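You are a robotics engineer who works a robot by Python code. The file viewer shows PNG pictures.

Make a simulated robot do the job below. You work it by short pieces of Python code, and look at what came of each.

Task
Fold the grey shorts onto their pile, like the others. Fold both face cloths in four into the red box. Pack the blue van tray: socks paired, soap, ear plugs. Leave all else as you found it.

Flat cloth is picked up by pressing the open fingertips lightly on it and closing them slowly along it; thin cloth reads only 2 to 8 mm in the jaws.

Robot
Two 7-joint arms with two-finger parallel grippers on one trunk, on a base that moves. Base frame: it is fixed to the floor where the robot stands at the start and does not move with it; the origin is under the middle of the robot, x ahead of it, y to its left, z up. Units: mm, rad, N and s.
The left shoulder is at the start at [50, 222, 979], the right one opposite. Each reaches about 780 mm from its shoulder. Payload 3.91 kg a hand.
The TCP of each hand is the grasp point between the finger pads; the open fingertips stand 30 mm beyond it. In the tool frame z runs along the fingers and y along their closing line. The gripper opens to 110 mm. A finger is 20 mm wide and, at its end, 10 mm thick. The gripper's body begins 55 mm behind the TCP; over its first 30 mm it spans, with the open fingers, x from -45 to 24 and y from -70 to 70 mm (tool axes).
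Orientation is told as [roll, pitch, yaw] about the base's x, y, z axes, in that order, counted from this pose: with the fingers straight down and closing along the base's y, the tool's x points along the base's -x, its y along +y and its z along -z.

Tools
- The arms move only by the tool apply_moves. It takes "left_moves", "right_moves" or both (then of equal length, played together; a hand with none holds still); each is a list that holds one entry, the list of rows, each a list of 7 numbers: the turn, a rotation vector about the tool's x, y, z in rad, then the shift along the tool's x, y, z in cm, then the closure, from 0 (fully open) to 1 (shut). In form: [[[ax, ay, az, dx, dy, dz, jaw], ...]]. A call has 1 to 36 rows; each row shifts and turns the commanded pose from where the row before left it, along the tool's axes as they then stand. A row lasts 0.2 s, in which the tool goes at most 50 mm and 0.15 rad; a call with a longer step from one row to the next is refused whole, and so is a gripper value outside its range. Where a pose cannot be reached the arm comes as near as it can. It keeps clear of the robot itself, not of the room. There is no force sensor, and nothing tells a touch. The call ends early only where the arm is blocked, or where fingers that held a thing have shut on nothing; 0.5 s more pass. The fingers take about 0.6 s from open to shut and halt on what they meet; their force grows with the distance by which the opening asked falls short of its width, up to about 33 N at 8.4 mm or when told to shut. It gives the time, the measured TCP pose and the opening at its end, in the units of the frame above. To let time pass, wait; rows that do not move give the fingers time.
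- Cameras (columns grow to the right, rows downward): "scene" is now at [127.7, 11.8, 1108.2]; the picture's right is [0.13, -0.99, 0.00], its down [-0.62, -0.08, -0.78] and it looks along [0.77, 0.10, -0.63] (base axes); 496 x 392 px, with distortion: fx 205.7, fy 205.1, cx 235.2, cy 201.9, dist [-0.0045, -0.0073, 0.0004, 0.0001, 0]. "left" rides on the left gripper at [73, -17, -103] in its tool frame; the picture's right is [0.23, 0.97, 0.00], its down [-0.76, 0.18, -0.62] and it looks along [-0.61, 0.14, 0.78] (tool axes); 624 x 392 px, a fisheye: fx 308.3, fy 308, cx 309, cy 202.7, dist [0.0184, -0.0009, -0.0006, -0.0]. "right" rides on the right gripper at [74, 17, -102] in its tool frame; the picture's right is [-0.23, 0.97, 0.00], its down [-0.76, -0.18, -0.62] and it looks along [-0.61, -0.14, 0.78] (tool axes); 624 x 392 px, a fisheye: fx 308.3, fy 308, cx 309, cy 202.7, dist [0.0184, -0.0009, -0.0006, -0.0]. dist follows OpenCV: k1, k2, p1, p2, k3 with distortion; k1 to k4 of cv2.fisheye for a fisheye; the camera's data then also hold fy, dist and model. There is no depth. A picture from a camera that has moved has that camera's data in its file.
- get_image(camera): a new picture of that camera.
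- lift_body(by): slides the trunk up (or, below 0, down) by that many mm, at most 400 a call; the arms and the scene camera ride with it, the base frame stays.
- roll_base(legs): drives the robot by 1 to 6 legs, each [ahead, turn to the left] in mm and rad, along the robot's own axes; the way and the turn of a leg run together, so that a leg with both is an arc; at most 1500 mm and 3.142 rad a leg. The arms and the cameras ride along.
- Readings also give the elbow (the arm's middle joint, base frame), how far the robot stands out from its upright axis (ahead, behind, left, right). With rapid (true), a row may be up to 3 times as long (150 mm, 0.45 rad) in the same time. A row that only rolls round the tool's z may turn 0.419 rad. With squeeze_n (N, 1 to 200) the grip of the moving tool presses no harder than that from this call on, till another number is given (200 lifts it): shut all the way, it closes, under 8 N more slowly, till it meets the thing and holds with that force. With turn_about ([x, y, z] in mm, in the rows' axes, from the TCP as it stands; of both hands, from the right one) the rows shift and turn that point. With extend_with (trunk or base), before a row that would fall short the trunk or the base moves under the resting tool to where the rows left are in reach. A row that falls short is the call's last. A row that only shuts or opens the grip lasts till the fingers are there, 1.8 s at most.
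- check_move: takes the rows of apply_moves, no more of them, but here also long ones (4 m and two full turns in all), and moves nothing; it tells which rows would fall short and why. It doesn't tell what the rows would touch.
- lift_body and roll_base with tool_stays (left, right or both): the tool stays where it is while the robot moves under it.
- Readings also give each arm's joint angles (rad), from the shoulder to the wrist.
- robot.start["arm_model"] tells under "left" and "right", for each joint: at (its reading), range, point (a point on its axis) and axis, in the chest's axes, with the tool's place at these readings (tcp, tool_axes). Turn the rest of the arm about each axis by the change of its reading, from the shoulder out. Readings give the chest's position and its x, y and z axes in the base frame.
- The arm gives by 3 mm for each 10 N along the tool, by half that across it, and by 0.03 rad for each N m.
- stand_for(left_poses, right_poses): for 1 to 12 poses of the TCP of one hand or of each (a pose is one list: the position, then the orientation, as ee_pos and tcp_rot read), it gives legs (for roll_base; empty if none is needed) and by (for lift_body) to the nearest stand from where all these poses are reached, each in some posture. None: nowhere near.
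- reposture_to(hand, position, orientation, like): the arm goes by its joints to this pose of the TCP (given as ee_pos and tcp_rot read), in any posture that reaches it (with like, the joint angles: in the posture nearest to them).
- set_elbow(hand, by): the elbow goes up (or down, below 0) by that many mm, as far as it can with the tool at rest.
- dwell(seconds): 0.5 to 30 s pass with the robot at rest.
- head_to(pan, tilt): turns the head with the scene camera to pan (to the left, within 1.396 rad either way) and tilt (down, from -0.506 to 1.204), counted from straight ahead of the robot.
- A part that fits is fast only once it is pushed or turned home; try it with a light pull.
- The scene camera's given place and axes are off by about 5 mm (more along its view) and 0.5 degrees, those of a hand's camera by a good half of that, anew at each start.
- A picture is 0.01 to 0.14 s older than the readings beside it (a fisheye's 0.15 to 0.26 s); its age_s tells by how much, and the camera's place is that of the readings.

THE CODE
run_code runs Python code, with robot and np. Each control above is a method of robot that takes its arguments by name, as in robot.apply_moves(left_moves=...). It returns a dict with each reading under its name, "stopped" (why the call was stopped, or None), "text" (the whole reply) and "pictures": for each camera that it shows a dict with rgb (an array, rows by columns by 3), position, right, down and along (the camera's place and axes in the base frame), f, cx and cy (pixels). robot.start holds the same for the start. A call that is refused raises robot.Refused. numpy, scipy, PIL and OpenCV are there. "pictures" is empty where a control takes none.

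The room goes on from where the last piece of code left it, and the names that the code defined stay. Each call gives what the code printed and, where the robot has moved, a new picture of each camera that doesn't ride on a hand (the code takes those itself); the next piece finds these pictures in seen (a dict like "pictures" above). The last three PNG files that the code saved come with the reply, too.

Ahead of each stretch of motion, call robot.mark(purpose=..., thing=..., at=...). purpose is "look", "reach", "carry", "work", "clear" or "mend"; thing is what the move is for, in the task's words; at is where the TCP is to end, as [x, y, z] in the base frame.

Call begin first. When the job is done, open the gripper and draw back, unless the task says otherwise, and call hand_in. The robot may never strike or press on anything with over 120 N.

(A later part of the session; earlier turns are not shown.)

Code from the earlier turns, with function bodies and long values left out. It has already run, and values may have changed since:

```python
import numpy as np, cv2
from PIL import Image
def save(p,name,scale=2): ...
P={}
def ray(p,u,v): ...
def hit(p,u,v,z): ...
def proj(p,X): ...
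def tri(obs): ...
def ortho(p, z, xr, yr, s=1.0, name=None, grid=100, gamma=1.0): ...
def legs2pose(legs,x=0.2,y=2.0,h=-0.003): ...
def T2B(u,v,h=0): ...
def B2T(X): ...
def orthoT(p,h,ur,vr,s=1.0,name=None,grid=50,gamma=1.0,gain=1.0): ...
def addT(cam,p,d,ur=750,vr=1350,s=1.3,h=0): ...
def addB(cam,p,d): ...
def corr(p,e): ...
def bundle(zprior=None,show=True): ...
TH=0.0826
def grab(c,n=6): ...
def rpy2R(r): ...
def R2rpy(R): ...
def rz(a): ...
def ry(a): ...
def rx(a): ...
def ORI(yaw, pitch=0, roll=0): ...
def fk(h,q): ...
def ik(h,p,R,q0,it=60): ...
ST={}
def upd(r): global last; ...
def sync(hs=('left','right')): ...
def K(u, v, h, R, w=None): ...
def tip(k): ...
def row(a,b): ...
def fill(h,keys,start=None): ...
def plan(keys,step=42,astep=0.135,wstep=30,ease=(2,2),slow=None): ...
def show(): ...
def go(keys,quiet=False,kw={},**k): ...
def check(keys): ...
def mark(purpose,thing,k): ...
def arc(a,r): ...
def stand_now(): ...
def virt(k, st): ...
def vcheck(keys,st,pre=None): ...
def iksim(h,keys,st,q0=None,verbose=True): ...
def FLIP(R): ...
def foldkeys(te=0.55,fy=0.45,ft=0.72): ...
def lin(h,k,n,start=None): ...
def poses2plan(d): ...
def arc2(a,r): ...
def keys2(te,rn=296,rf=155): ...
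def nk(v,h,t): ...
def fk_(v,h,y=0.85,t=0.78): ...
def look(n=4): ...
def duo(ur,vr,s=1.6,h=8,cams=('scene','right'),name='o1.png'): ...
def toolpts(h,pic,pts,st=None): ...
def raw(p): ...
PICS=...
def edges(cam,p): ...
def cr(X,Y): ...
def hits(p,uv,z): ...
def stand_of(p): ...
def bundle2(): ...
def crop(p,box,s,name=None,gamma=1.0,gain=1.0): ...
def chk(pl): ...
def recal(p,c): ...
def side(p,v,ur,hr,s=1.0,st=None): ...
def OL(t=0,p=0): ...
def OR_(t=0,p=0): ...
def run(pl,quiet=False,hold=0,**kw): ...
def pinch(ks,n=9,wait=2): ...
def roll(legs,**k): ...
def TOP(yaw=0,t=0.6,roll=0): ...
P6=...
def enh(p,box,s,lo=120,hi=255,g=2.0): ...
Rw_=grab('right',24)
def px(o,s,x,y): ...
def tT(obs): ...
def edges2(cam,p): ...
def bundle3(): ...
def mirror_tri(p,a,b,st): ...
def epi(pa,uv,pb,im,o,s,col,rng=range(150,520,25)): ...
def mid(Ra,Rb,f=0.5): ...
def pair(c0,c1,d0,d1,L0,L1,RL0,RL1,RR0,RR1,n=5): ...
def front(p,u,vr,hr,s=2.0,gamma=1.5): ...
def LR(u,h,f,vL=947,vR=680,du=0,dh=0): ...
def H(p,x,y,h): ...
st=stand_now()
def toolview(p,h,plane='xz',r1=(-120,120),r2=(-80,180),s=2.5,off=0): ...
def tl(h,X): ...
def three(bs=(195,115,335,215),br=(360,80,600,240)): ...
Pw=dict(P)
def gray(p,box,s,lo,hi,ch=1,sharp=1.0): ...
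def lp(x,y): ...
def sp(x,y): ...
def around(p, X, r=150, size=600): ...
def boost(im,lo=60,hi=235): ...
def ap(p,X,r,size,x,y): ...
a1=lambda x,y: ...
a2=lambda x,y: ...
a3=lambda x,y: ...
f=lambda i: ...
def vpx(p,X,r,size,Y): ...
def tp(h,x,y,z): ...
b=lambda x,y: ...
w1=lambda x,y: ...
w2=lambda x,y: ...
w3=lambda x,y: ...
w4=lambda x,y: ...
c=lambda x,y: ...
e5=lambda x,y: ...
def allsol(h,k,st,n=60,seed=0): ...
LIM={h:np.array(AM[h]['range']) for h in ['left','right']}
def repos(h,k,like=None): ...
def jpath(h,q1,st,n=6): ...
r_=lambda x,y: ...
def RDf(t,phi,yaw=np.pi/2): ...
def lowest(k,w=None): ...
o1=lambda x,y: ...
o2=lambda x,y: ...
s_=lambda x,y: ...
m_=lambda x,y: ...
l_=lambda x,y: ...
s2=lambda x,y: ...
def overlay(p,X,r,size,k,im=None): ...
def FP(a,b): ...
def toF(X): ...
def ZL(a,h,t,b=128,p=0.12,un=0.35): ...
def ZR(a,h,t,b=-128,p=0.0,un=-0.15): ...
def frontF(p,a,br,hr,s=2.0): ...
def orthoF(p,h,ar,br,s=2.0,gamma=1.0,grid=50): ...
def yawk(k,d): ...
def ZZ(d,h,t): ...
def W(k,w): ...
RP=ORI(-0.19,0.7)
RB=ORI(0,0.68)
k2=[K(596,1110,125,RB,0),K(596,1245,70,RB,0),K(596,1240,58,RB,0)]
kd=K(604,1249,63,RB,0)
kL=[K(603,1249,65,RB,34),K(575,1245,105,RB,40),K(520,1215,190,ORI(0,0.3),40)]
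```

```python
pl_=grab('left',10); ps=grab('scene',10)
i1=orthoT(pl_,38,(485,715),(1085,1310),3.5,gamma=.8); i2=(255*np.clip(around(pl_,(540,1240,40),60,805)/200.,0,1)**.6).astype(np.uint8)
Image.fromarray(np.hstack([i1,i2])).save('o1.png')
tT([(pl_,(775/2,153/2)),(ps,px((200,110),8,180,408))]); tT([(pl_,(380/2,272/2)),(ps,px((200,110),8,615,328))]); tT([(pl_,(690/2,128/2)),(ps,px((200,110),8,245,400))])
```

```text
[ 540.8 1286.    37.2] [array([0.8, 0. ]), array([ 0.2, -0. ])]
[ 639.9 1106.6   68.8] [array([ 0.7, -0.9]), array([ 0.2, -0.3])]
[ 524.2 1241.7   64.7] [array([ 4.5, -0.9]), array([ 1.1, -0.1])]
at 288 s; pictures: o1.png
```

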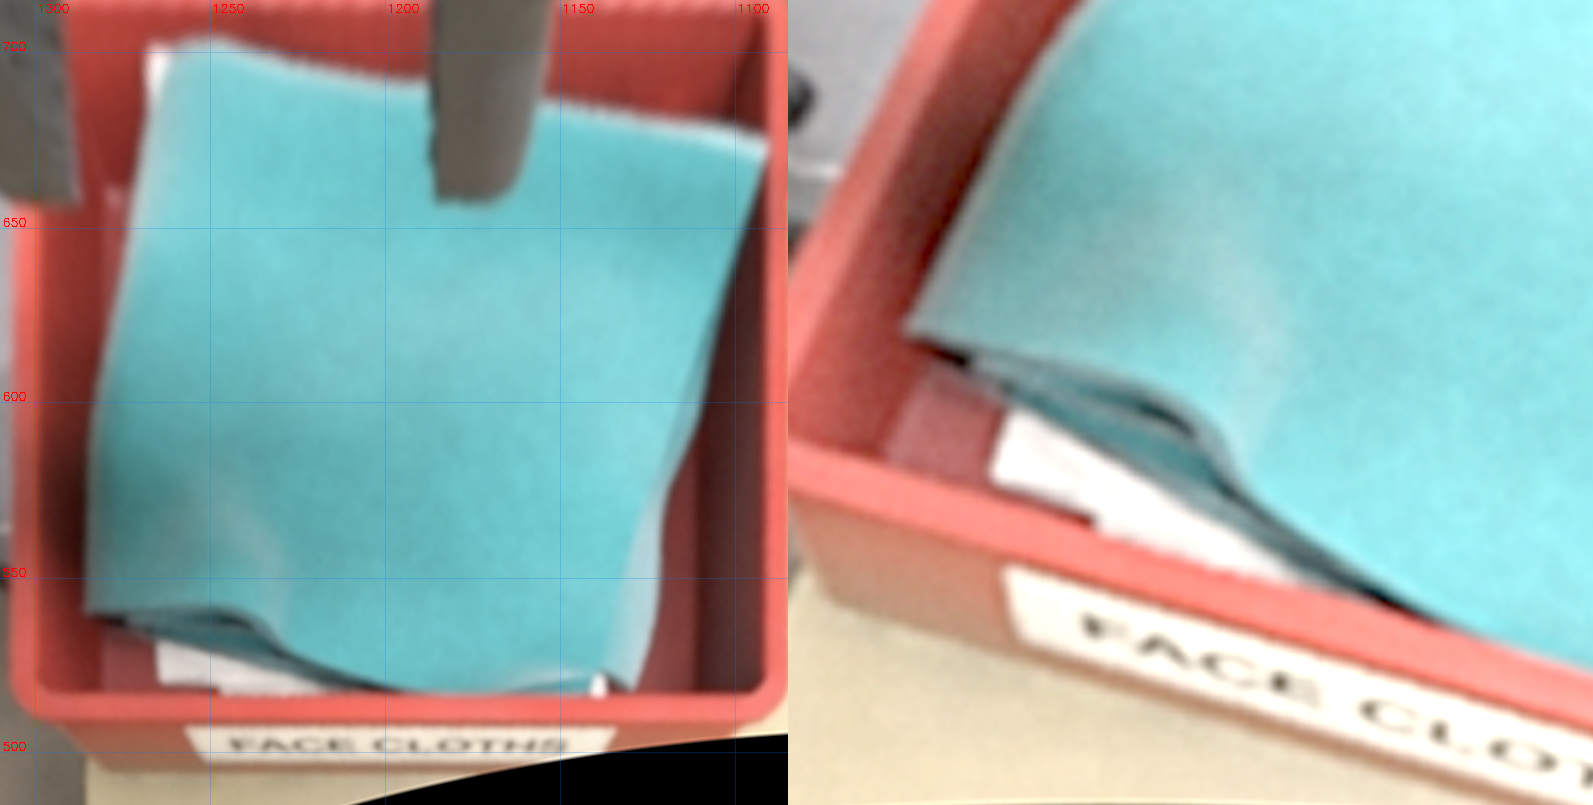

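```python
PB=dict(left=pl_,scene=ps)
Image.fromarray(np.hstack([orthoT(p_,3,(-20,720),(0,620),1.0,gamma=1.2) for p_ in (P6['scene'],Rw_,Pw['scene'])])).save('o1.png')
sD=(-140,350,0.3,368)
for nm,h,k in [('toeB','left',K(60,280,3,ORI(0.785))),('toeA','left',K(45,490,3,ORI(0.785))),('cuffB','right',K(350,90,3,OL(0))),('cuffA','right',K(345,320,3,OL(0))),('toeA up','left',K(45,470,150,ORI(0.785))),('toeB up','left',K(60,290,150,ORI(0.785))),('tray','right',K(620,140,90,OL(0.6)))]:
    print(nm); allsol(h,k,sD,12)
```

```text
toeB
    [ 1.35 -0.32 -1.96  1.8   1.29 -1.32  2.68] elb [131. 549. 299.]
toeA
    [ 1.41  0.44 -2.07  2.34  1.05 -1.29  2.51] elb [ 69. 763. 314.]
cuffB
    [ 1.7   1.22 -2.23  1.74 -1.62  1.03 -0.76] elb [166. -75. 371.]
    [ 1.81  1.19 -2.38  1.74  1.56 -0.98  2.39] elb [171. -70. 383.]
cuffA
    [ 1.7   0.54 -2.25  1.62 -1.47  0.95 -0.26] elb [266.  97. 389.]
    [ 1.58  0.6  -2.08  1.62  1.56 -1.07  2.89] elb [263.  80. 361.]
toeA up
    [ 1.83  0.39 -1.76  2.48  1.65 -1.33  2.54] elb [ 76. 749. 436.]
    [ 2.91 -0.29 -2.4   2.48  0.16  0.31 -2.03] elb [-54. 507. 639.]
toeB up
    [ 1.39 -0.27 -1.49  1.96  1.46 -1.75  2.7 ] elb [136. 564. 320.]
    [ 2.24 -0.35 -1.83  1.96  2.08 -0.93  2.53] elb [ 85. 526. 534.]
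tray
    [ 1.69  0.74 -2.23  1.01 -1.59  0.64 -0.83] elb [249.  40. 384.]
    [ 1.66  0.76 -2.16  1.01  1.5  -0.67  2.31] elb [248.  36. 378.]
    [ 0.92  0.6  -0.48  1.01 -2.58  1.2  -1.23] elb [221.  61. 229.]
at 288 s; pictures: o1.png
```

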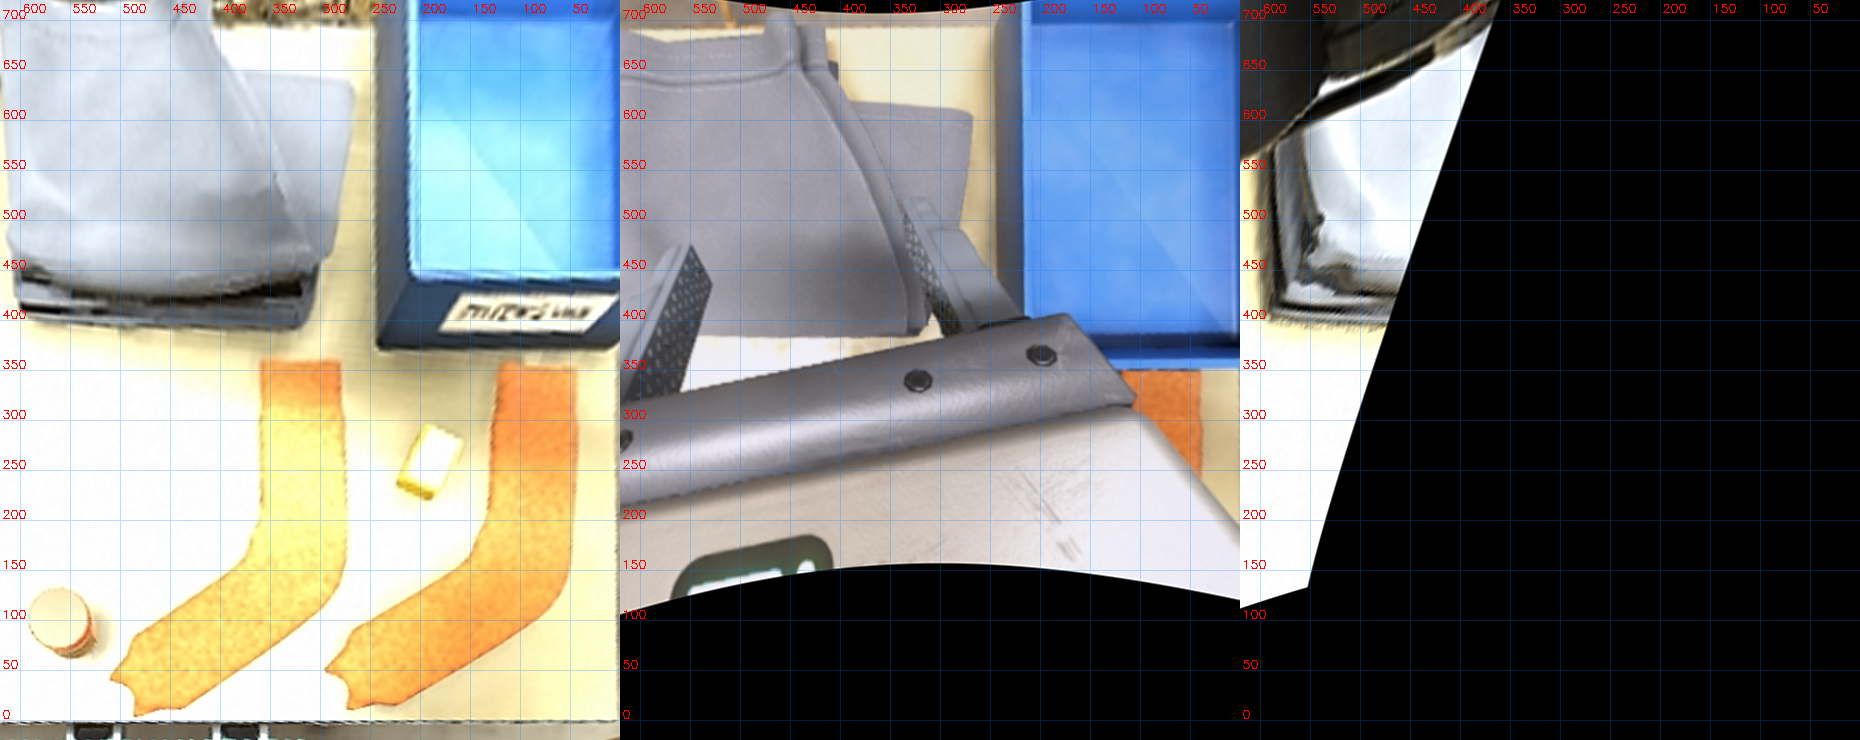

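```python
def margin(h,k,stn,q0):
    cp=T2B(stn[0],stn[1],stn[3]); cR=rz(stn[2]+TH); best=None
    for dq in (0,.3,-.3,.6,-.6):
        q=np.array(q0,float); q[2]=np.clip(q[2]+dq,-2.5,2.5)
        for _ in range(3): q,ep,er=ik(h,cR.T@(k['p']-cp),cR.T@k['R'],q)
        m=np.minimum(q-LIM[h][:,0],LIM[h][:,1]-q); sc=m.min() if ep<1 and er<.01 else -ep/100-er
        if best is None or sc>best[0]: best=(sc,int(m.argmin())+1,q)
    return best
ty=0.56
TS=[('toeB','left',K(66,255,3,ORI(ty))),('toeBup','left',K(66,290,150,ORI(ty))),('toeAup','left',K(68,420,150,ORI(ty))),('toeA','left',K(68,477,8,ORI(ty))),
('cuffB','right',K(318,90,3,OL(0))),('cuffA','right',K(320,318,8,OL(0))),('heel','right',K(150,328,8,ORI(-np.pi/2-.57))),('heelup','right',K(200,280,240,ORI(-np.pi/2))),
('tray','right',K(630,100,50,ORI(-np.pi/2+.3,0,.5))),('soap','right',K(255,192,3,ORI(-.5))),('jar','right',K(85,547,20,ORI(-.5,0,0.2))),('jarT','right',K(440,200,20,ORI(-1.3,0,0.2)))]
Q0=dict(left=[1.4,0,-1.9,2,1.2,-1.3,2.4],right=[1.7,.6,-2.2,1.7,-1.4,1,-.5])
for stn in [(-140,350,.3,368),(-140,350,.3,430),(-145,340,.15,430),(-150,335,.0,430),(-170,330,.2,400),(-145,380,.3,400)]:
    print(stn,' '.join('%s:%.2f(j%d)'%(nm,*margin(h,k,stn,Q0[h])[:2]) for nm,h,k in TS))
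```

```text
(-140, 350, 0.3, 368) toeB:0.08(j2) toeBup:0.14(j2) toeAup:0.21(j4) toeA:0.24(j4) cuffB:0.58(j3) cuffA:0.57(j3) heel:0.25(j4) heelup:0.21(j4) tray:0.50(j4) soap:0.38(j4) jar:0.23(j2) jarT:0.65(j3)
(-140, 350, 0.3, 430) toeB:0.09(j2) toeBup:0.15(j2) toeAup:0.24(j4) toeA:0.38(j4) cuffB:0.53(j3) cuffA:0.53(j3) heel:0.39(j4) heelup:0.16(j4) tray:-0.05(j4) soap:0.51(j3) jar:0.21(j2) jarT:0.62(j3)
(-145, 340, 0.15, 430) toeB:0.20(j2) toeBup:0.31(j2) toeAup:0.13(j4) toeA:0.29(j4) cuffB:0.55(j3) cuffA:0.56(j3) heel:0.46(j3) heelup:0.33(j4) tray:-0.35(j4) soap:0.54(j3) jar:0.14(j2) jarT:0.65(j3)
(-150, 335, 0.0, 430) toeB:0.34(j2) toeBup:0.36(j7) toeAup:0.02(j4) toeA:0.21(j4) cuffB:0.60(j3) cuffA:0.52(j2) heel:0.48(j3) heelup:0.49(j4) tray:-0.68(j4) soap:0.56(j3) jar:0.06(j2) jarT:0.68(j3)
(-170, 330, 0.2, 400) toeB:0.21(j2) toeBup:0.32(j2) toeAup:0.20(j4) toeA:0.31(j4) cuffB:0.58(j3) cuffA:0.59(j3) heel:0.49(j3) heelup:0.41(j4) tray:-0.39(j4) soap:0.58(j3) jar:0.16(j2) jarT:0.68(j3)
(-145, 380, 0.3, 400) toeB:0.05(j2) toeBup:0.05(j2) toeAup:0.30(j4) toeA:0.37(j4) cuffB:0.56(j3) cuffA:0.54(j3) heel:0.27(j4) heelup:0.15(j4) tray:-0.06(j4) soap:0.46(j4) jar:0.31(j2) jarT:0.64(j3)
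at 288 s; pictures: none, as the robot has not moved
```

```python
kL=[K(235,1095,190,ORI(0.0,0.1),50)]
iksim('left',kL,st)
mark('reach','socks',T2B(121,650,220))
run(plan(dict(left=kL)),quiet=True)
r=robot.head_to(pan=-0.35,tilt=1.0); upd(r)
roll([[-72,-0.45],[12,-0.80],[560,0]])
print(stand_now())
```

```text
l [ 235. 1095.  190.] err 0 0.00 [ 1.92  1.14 -1.78  2.33  1.65 -1.54  1.48] reach 267 elb [ 166. 1380.  412.] wr [ 213. 1095.  409.]
NOTE ["left joints allow a turn about the tool's z of: [4.363, -1.396]"]
stopped None []
left tip [ 45.7 116.  189.6] cmd [ 45.7 116.  189.6] ang err 0.000 w 50.6 q [ 1.94  1.14 -1.8   2.33  1.66 -1.53  1.48] elb [293. 272. 414.]
right tip [-335.1 -113.4  170.4] cmd [-335.1 -113.4  170.4] ang err 0.000 w 27.8 q [ 1.96  0.7  -2.16  1.94 -2.19  0.9  -0.28] elb [-588.  159.  446.]
chest [-195.  445.  367.] hd -1.548 t 299.1
(np.float64(-195.16570756318478), np.float64(445.2545878599253), np.float64(-1.5476), np.float64(366.5999999999999))
at 299 s; pictures: scene
```

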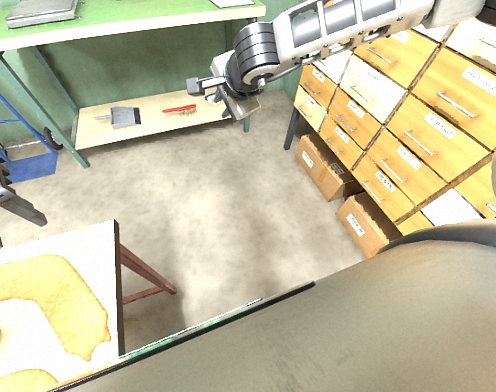

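```python
roll([[58,0],[72,1.77]])
st=stand_now(); print(st)
look(6)
save(P['scene'],'s.png',2); save(P['right'],'r.png',2); save(P['left'],'l.png',2)
```

```text
stopped None []
left tip [129.8 650.2 189.4] cmd [129.8 650.2 189.4] ang err 0.000 w 50.6 q [ 1.94  1.14 -1.8   2.33  1.65 -1.53  1.48] elb [-73. 862. 413.]
right tip [430.5 322.9 170. ] cmd [430.5 322.9 170. ] ang err 0.000 w 27.8 q [ 1.95  0.7  -2.16  1.94 -2.19  0.9  -0.28] elb [214.  21. 445.]
chest [-145.  349.  367.] hd 0.227 t 304.3
(np.float64(-144.63853843839962), np.float64(348.9574685871487), np.float64(0.2274), np.float64(366.5999999999999))
at 304 s; pictures: scene, s.png, r.png, l.png
```

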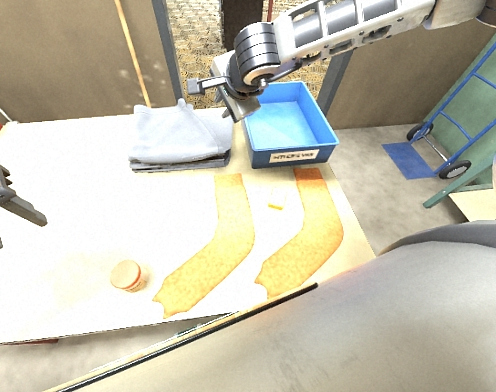

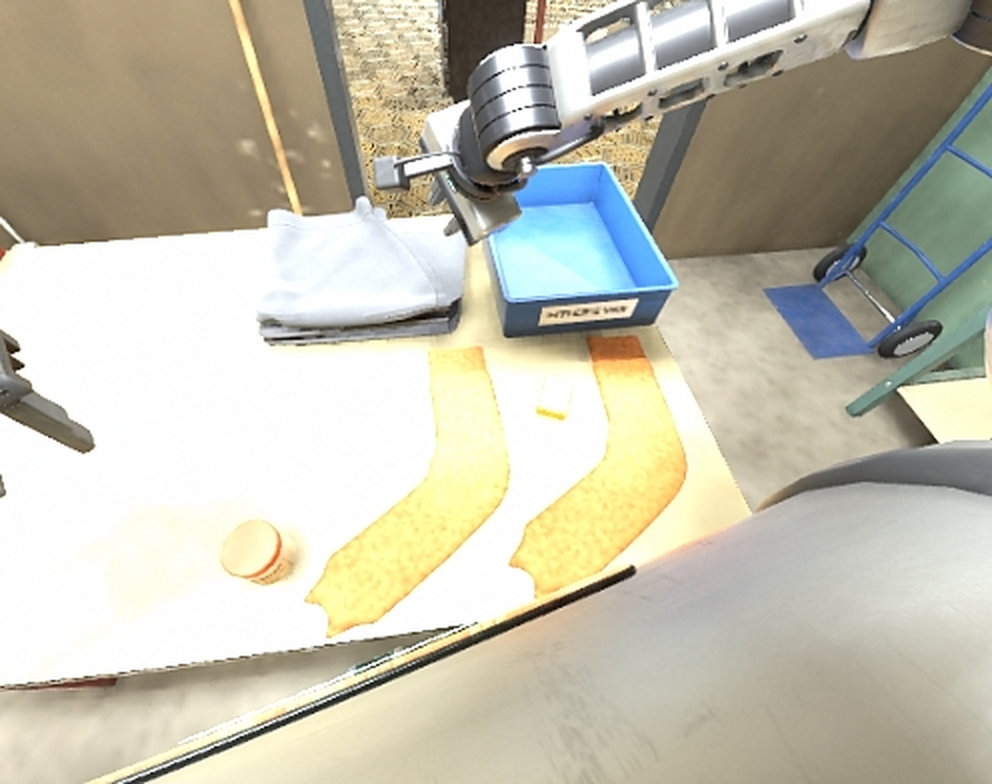

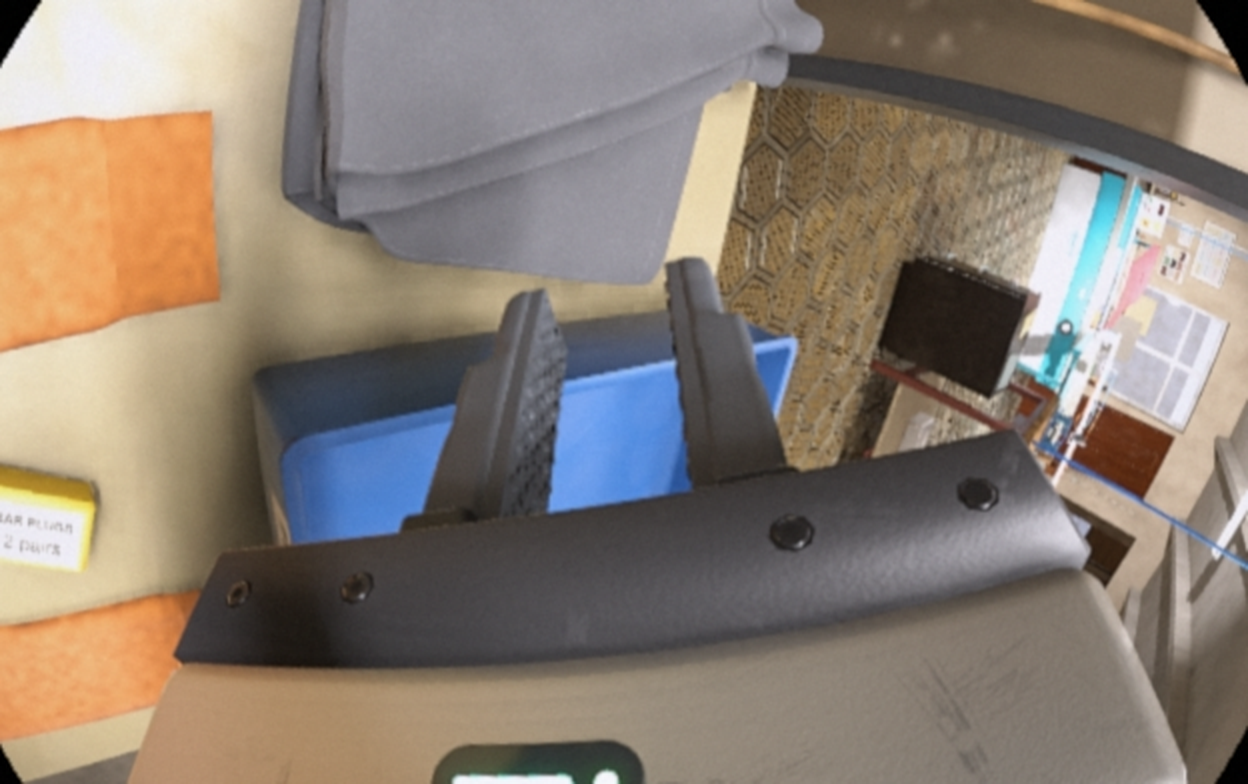

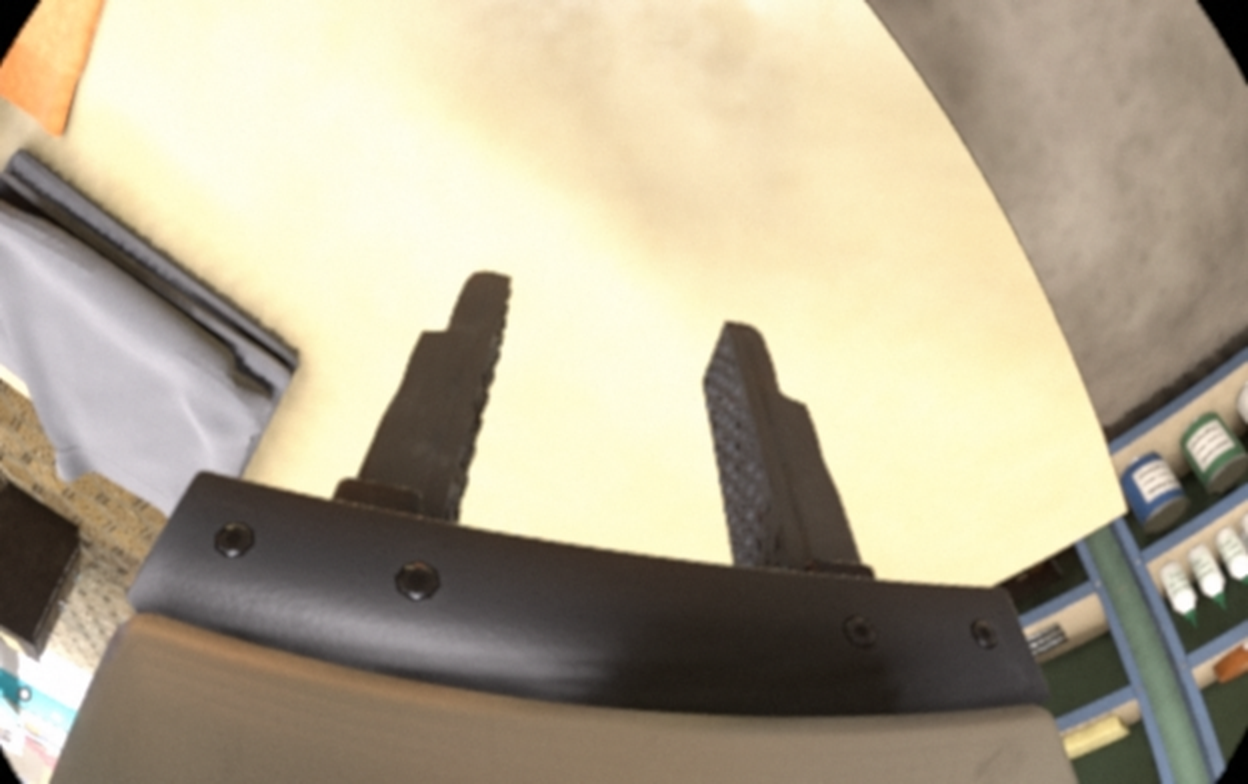

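```python
cands={}
for nm in ['P1','P2','P3','P4','P5','P6','P7','P8','P9','P10','P11','Pw','P']:
    for c_,p_ in globals()[nm].items(): cands[nm+c_]=p_
for i,p_ in enumerate(PICS):
    if isinstance(p_,dict) and 'rgb' in p_: cands['PICS%d'%i]=p_
for nm in ['S','S0','R16','Pa','Pb','Lw','Rw_','pL']: cands[nm]=globals()[nm]
J=T2B(85,547,28); res=[]
for nm,p_ in cands.items():
    uv=proj(p_,J); Hh,Ww=p_['rgb'].shape[:2]
    if np.isfinite(uv).all() and 5<uv[0]<Ww-5 and 5<uv[1]<Hh-5:
        d=J-p_['position']; res.append((p_['f']/np.linalg.norm(d)*np.hypot(d[0],d[1])/np.linalg.norm(d),nm,np.round(B2T(p_['position']))))
res.sort(key=lambda t:-t[0]); 
for x in res[:12]: print(x)
ims=[around(cands[x[1]],(85,547,28),45,360) for x in res[:10]]
while len(ims)<10: ims.append(ims[0]*0)
Image.fromarray(np.vstack([np.hstack(ims[:5]),np.hstack(ims[5:])])).save('a.png')
ps=grab('scene',16)
Image.fromarray(np.hstack([around(ps,(372,130,40),100,700),around(ps,(85,547,28),45,700)])).save('b.png')
```

```text
(np.float64(0.48747691951685407), 'P4left', array([ 150., 1033.,  292.]))
(np.float64(0.48563778642850586), 'P5left', array([ 150., 1037.,  292.]))
(np.float64(0.3599382433268029), 'P3left', array([  38., 1377.,  174.]))
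(np.float64(0.35894611030389467), 'pL', array([  38., 1380.,  172.]))
(np.float64(0.31678730873458844), 'S0', array([-403.,  501.,  308.]))
(np.float64(0.2644659647375187), 'P1left', array([-232.,  639.,  553.]))
(np.float64(0.25966797974862327), 'P1right', array([-245.,  338.,  586.]))
(np.float64(0.22626173734682273), 'P4scene', array([-110.,  861.,  475.]))
(np.float64(0.2255697164818055), 'P5scene', array([-110.,  863.,  476.]))
(np.float64(0.19642833163818332), 'P1scene', array([-406.,  507.,  551.]))
(np.float64(0.19642833163818332), 'S', array([-406.,  507.,  551.]))
(np.float64(0.18987250286819993), 'Pscene', array([-36., 350., 472.]))
at 304 s; pictures: a.png, b.png
```

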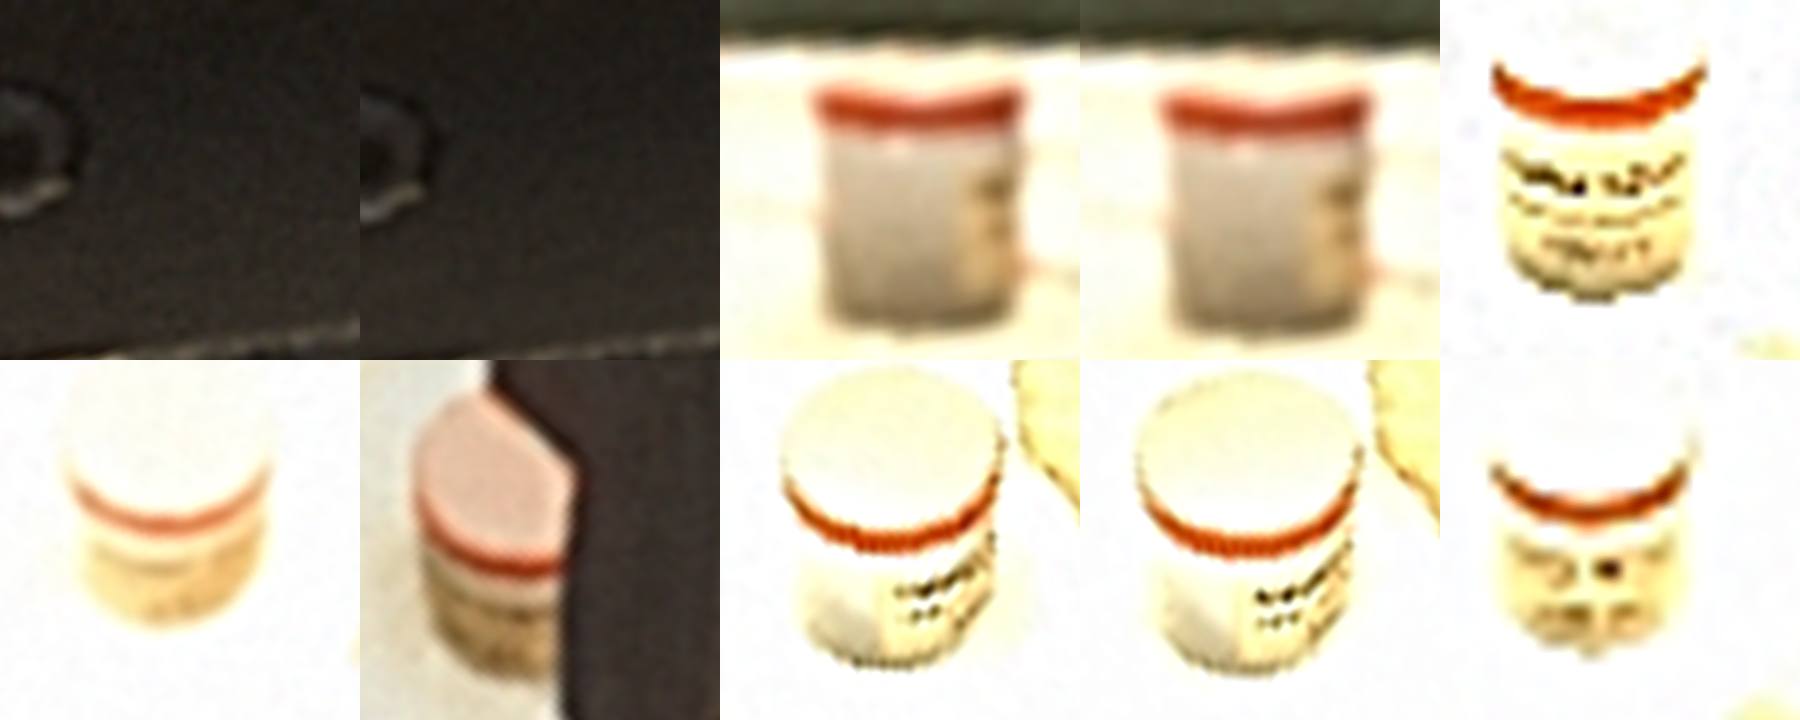

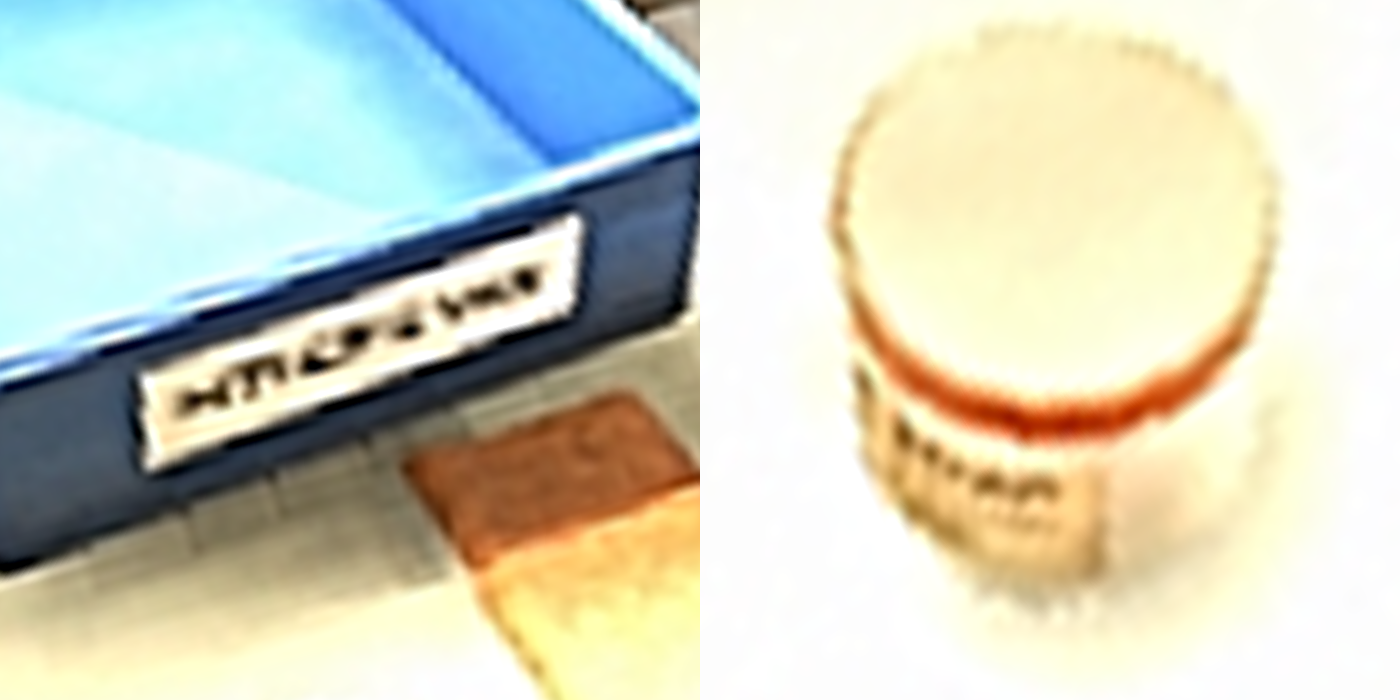

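```python
P12=dict(P); P12['scene']=ps
Image.fromarray(orthoT(ps,2,(-20,400),(0,620),2.4,gamma=2.2)).save('o1.png')
pr=P['right']
Image.fromarray(np.hstack([orthoT(p_,72,(340,720),(-20,300),1.8,gamma=1.2) for p_ in (ps,pr,Rw_)])).save('a.png')
```

```text
at 304 s; pictures: o1.png, a.png
```

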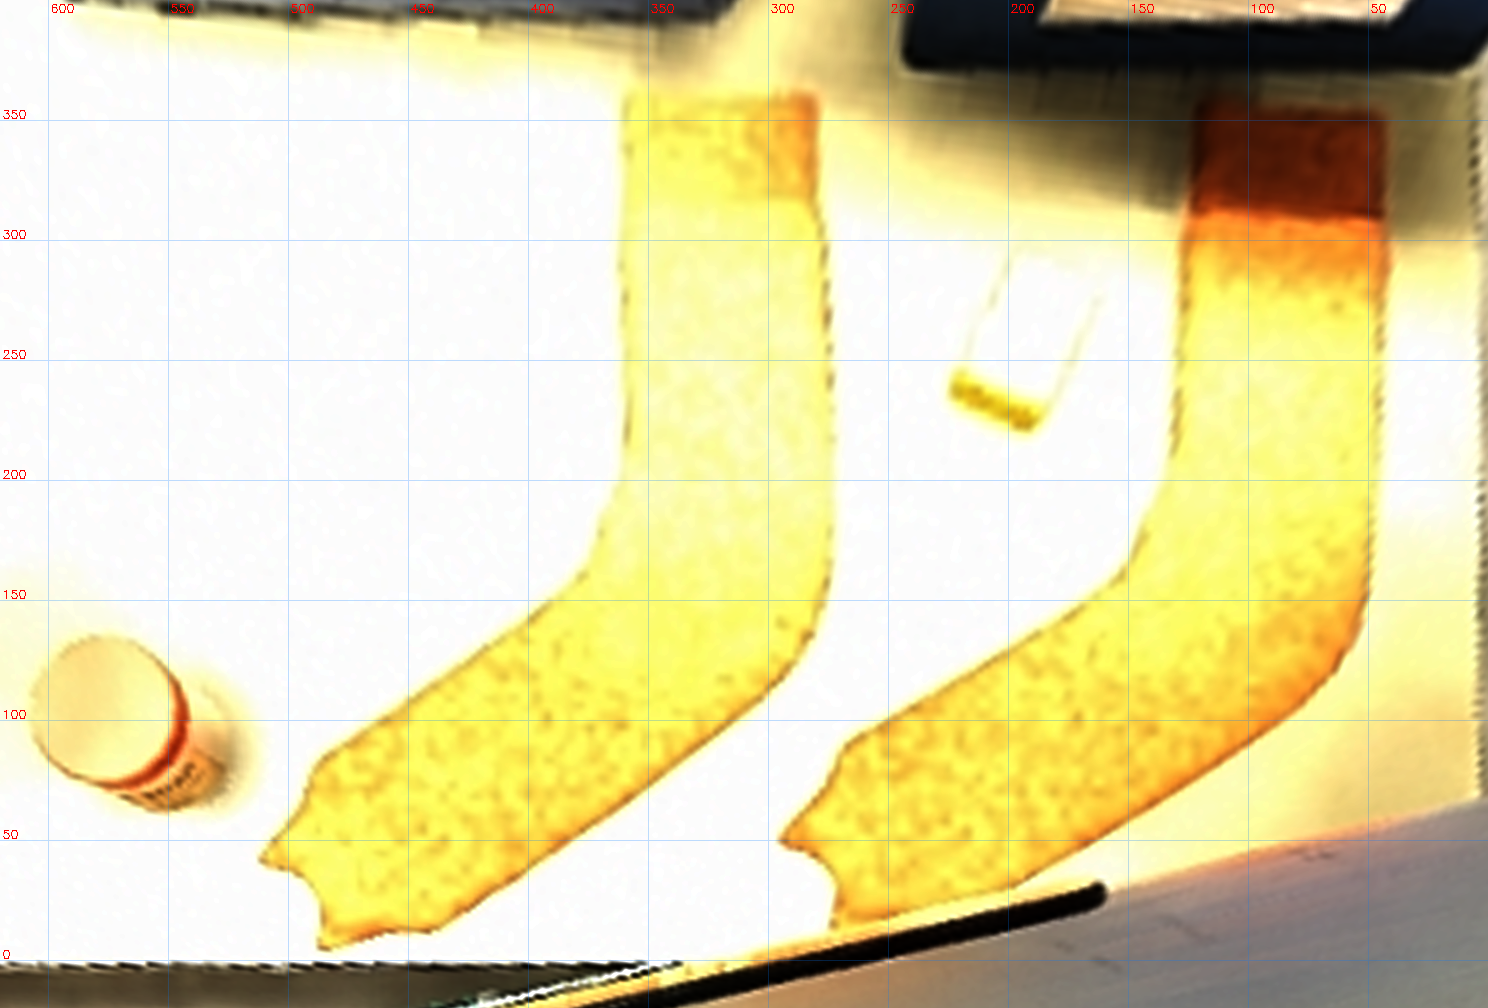

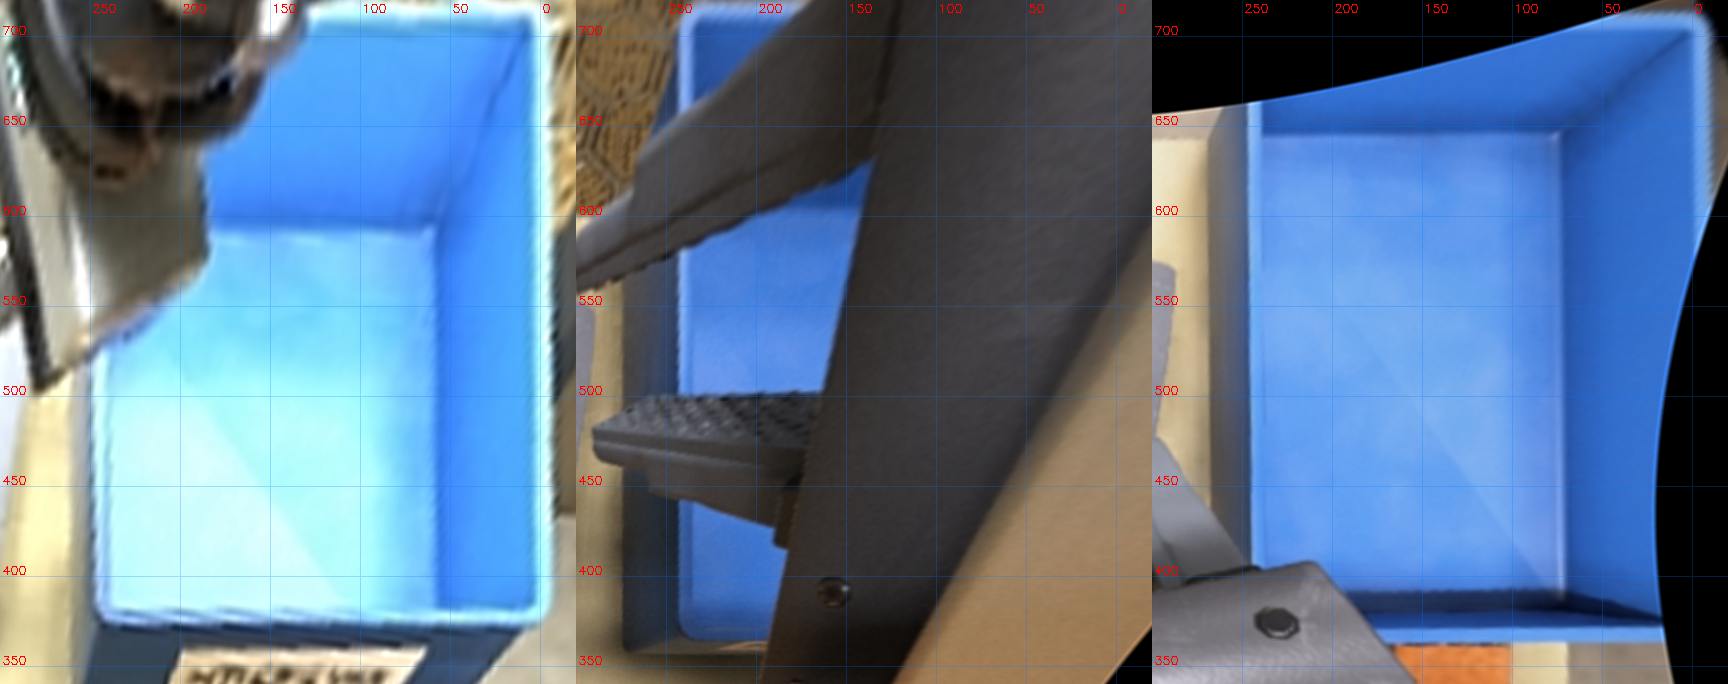

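```python
cB=np.array([338,84.]); tB=np.array([43.7,260.8]); cA=np.array([342,319.7]); tA=np.array([36,477.2])
def SK(f_,h,w=0,slack=0,dn=(0,0)):
    c=cB+(cA-cB)*f_+dn; t=tB+(tA-tB)*f_+dn; e=(c-t)/np.linalg.norm(c-t)
    c=c-e*slack/2; t=t+e*slack/2; y=0.075*f_
    return K(*t,h,ORI(-1.02+y,0.1*(1-f_)),w),K(*c,h+3,ORI(-0.058+y,0.35),w)
pre=SK(0,70,32); g=SK(0,0,32)
kL=[K(85,450,165,mid(ST['left']['R'],pre[0]['R'],.55),40),pre[0]]
kR=[K(345,200,160,mid(ST['right']['R'],pre[1]['R'],.55),30),K(315,86,75,pre[1]['R'],32)]
cs=[SK(.12,70,0,6),SK(.4,118,0,8),SK(.66,102,0,8),SK(.86,48,0,4),SK(1,6)]
iksim('left',kL+[g[0]]+[c[0] for c in cs],st); iksim('right',kR+[g[1]]+[c[1] for c in cs],st)
r=check(dict(left=kL+[g[0]]+[c[0] for c in cs],right=kR+[g[1]]+[c[1] for c in cs]))
```

```text
l [ 85. 450. 165.] err 0 0.00 [ 1.84  0.42 -1.71  2.43  1.62 -1.35  1.44] reach 243 elb [ 93. 739. 439.] wr [ 64. 457. 384.]
l [ 44. 261.  70.] err 0 0.00 [ 1.62 -0.32 -1.86  1.98  1.4  -1.23  1.09] reach 355 elb [148. 530. 374.] wr [ 32. 279. 289.]
l [ 44. 261.   0.] err 0 0.00 [ 1.5  -0.37 -2.05  1.88  1.25 -1.12  1.11] reach 377 elb [145. 518. 337.] wr [ 32. 279. 219.]
l [ 45. 285.  70.] err 0 0.00 [ 1.64 -0.25 -1.87  2.05  1.4  -1.21  1.1 ] reach 338 elb [151. 550. 380.] wr [ 35. 302. 289.]
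l [ 44. 345. 118.] err 0 0.00 [ 1.75 -0.04 -1.77  2.25  1.52 -1.27  1.07] reach 288 elb [146. 612. 414.] wr [ 37. 356. 338.]
l [ 42. 402. 102.] err 0 0.00 [ 1.74  0.14 -1.87  2.38  1.46 -1.25  1.05] reach 254 elb [136. 665. 411.] wr [ 38. 408. 322.]
l [ 39. 446.  48.] err 0 0.00 [ 1.65  0.25 -2.08  2.42  1.23 -1.18  1.03] reach 244 elb [126. 699. 381.] wr [ 37. 448. 268.]
l [ 36. 477.   6.] err 0 0.00 [ 1.58  0.33 -2.24  2.4   1.06 -1.13  1.  ] reach 251 elb [114. 722. 357.] wr [ 36. 477. 226.]
r [345. 200. 160.] err 0 0.00 [ 2.28  1.07 -2.44  2.23 -1.92  0.95 -1.18] reach 294 elb [135. -76. 456.] wr [246. 171. 354.]
r [315.  86.  75.] err 0 0.00 [ 2.14  1.4  -2.51  2.19 -2.07  1.06 -1.92] reach 303 elb [  80. -126.  387.] wr [240.  90. 282.]
r [338.  84.   3.] err 0 0.00 [ 1.88  1.21 -2.52  2.   -2.2   0.81 -1.77] reach 351 elb [129. -97. 386.] wr [263.  88. 210.]
r [336. 114.  73.] err 0 0.00 [ 2.07  1.22 -2.47  2.13 -2.04  1.   -1.83] reach 320 elb [ 120. -101.  407.] wr [261. 118. 280.]
r [336. 180. 121.] err 0 0.00 [ 2.11  1.02 -2.36  2.16 -1.89  1.09 -1.7 ] reach 311 elb [157. -62. 441.] wr [261. 182. 328.]
r [337. 241. 105.] err 0 0.00 [ 2.    0.79 -2.29  2.09 -1.9   1.06 -1.53] reach 327 elb [200.  -6. 446.] wr [262. 242. 312.]
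r [340. 288.  51.] err 0 0.00 [ 1.83  0.6  -2.27  1.96 -2.    1.   -1.39] reach 359 elb [232.  49. 418.] wr [264. 287. 258.]
r [342. 320.   9.] err 0 0.00 [ 1.7   0.46 -2.26  1.83 -2.05  0.97 -1.34] reach 388 elb [246.  88. 389.] wr [267. 318. 216.]
left hand would fall short: row 2, 3, 4 (row 2: the arm would meet the robot's body; short by 7.0 mm and 0.017 rad; another posture of the arm reaches the last pose; with extend_with the robot looks for a place from which the rows are in reach)
at 304 s; pictures: scene
```

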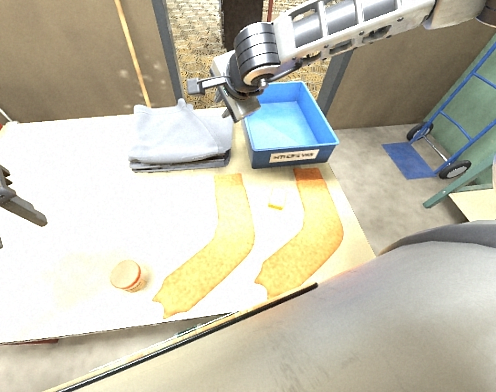

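```python
def q_check(keys):
    a={}
    for h,k in keys.items():
        ks=fill(h,k); a[h+'_moves']=[[row(ks[i],ks[i+1]) for i in range(len(ks)-1)]]
    return robot.check_move(**a)['text'][:170]
for nm,R_ in [('a',ORI(-1.02,0)),('b',ORI(-1.02,-0.2)),('c',ORI(-1.02,0,-0.15)),('d',ORI(-1.5,0.0)),('e',ORI(-2.59,0.2)),('f',ORI(-2.59,0.35)),('g',ORI(2.12,0.2)),('h',ORI(-2.0,0.2))]:
    ks=[K(120,450,150,mid(ST['left']['R'],R_,.55),40),K(60,275,70,R_),K(*tB,0,R_),K(45,345,118,R_),K(*tA,6,R_)]
    print(nm,q_check(dict(left=ks)), np.round(iksim('left',ks[:3],st,verbose=False),2))
```

```text
a left hand would fall short: row 3 (row 3: the arm would meet the robot's body; short by 3.0 mm and 0.0 rad; another posture of the arm reaches the last pose; with extend_ [ 1.33 -0.34 -1.96  1.79  1.27 -1.33  0.97]
b every row is in reach [ 1.06 -0.36 -1.8   1.59  1.23 -1.7   0.77]
c every row is in reach [ 1.41 -0.28 -1.99  1.79  1.43 -1.14  0.86]
d every row is in reach [ 1.33 -0.34 -1.96  1.79  1.27 -1.33  0.48]
e every row is in reach [ 1.38 -0.25 -1.97  1.78  1.45 -1.12 -0.77]
f every row is in reach [ 1.31 -0.16 -1.93  1.74  1.55 -1.09 -0.94]
g left hand would fall short: row 2, 3, 4, 5 (row 2: the arm would meet the robot's body; short by 126.0 mm and 0.454 rad; another posture of the arm reaches the last pose; [ 2.14 -0.38 -2.38  1.82  2.74 -0.53  2.98]
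h every row is in reach [ 1.41 -0.22 -2.01  1.88  1.3  -1.04 -0.04]
at 304 s; pictures: scene
```

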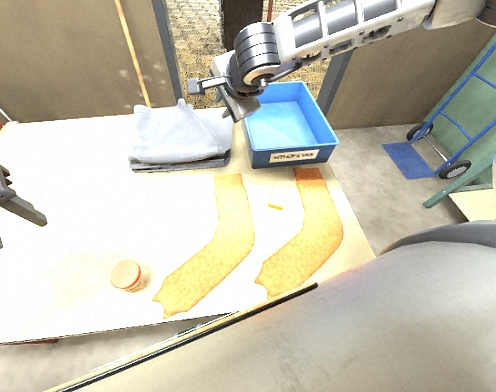

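```python
def SK(f_,h,w=0,slack=0,dn=(0,0)):
    c=cB+(cA-cB)*f_+dn; t=tB+(tA-tB)*f_+dn; e=(c-t)/np.linalg.norm(c-t)
    c=c-e*slack/2; t=t+e*slack/2; y=0.075*f_
    return K(*t,h,ORI(-1.25+y,-0.06),w),K(*c,h+3,ORI(-0.058+y,0.35),w)
pre=SK(0,70,32); g=SK(0,0,32)
kL=[K(110,450,160,mid(ST['left']['R'],pre[0]['R'],.55),40),K(48,266,65,pre[0]['R'],32)]
kR=[K(350,200,160,mid(ST['right']['R'],pre[1]['R'],.55),30),K(320,86,70,pre[1]['R'],32)]
cs=[SK(.12,70,0,6),SK(.4,118,0,8),SK(.66,102,0,8),SK(.86,48,0,4),SK(1,6)]
r=check(dict(left=kL+[g[0]]+[c[0] for c in cs],right=kR+[g[1]]+[c[1] for c in cs]))
if 'every row' in r['text']:
    mark('reach','socks',g[1])
    run(plan(dict(left=kL,right=kR)),hold=2)
    look(5)
    Image.fromarray(np.hstack([orthoT(P['left'],2,(-20,140),(180,340),4,grid=20,gamma=1.5),orthoT(P['right'],2,(240,400),(10,170),4,grid=20)])).save('o1.png')
    save(P['left'],'l.png',2); save(P['right'],'r.png',2)
```

```text
every row is in reach
NOTE ["left joints allow a turn about the tool's z of: [3.665, -0.349]", "right joints allow a turn about the tool's z of: [4.887, -1.047]"]
rows 18
left tip [ 47.6 266.2  65.1] cmd [ 48. 266.  65.] ang err 0.003 w 33.6 q [ 1.58 -0.37 -1.85  1.83  1.54 -1.35  0.72] elb [146. 515. 362.]
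right tip [320.1  85.8  69.5] cmd [320.  86.  70.] ang err 0.005 w 31.0 q [ 1.78  1.42 -2.14  2.17 -2.1   1.1  -1.95] elb [  78. -127.  368.]
chest [-145.  349.  367.] hd 0.227 t 308.1
at 308 s; pictures: scene, o1.png, l.png, r.png
```

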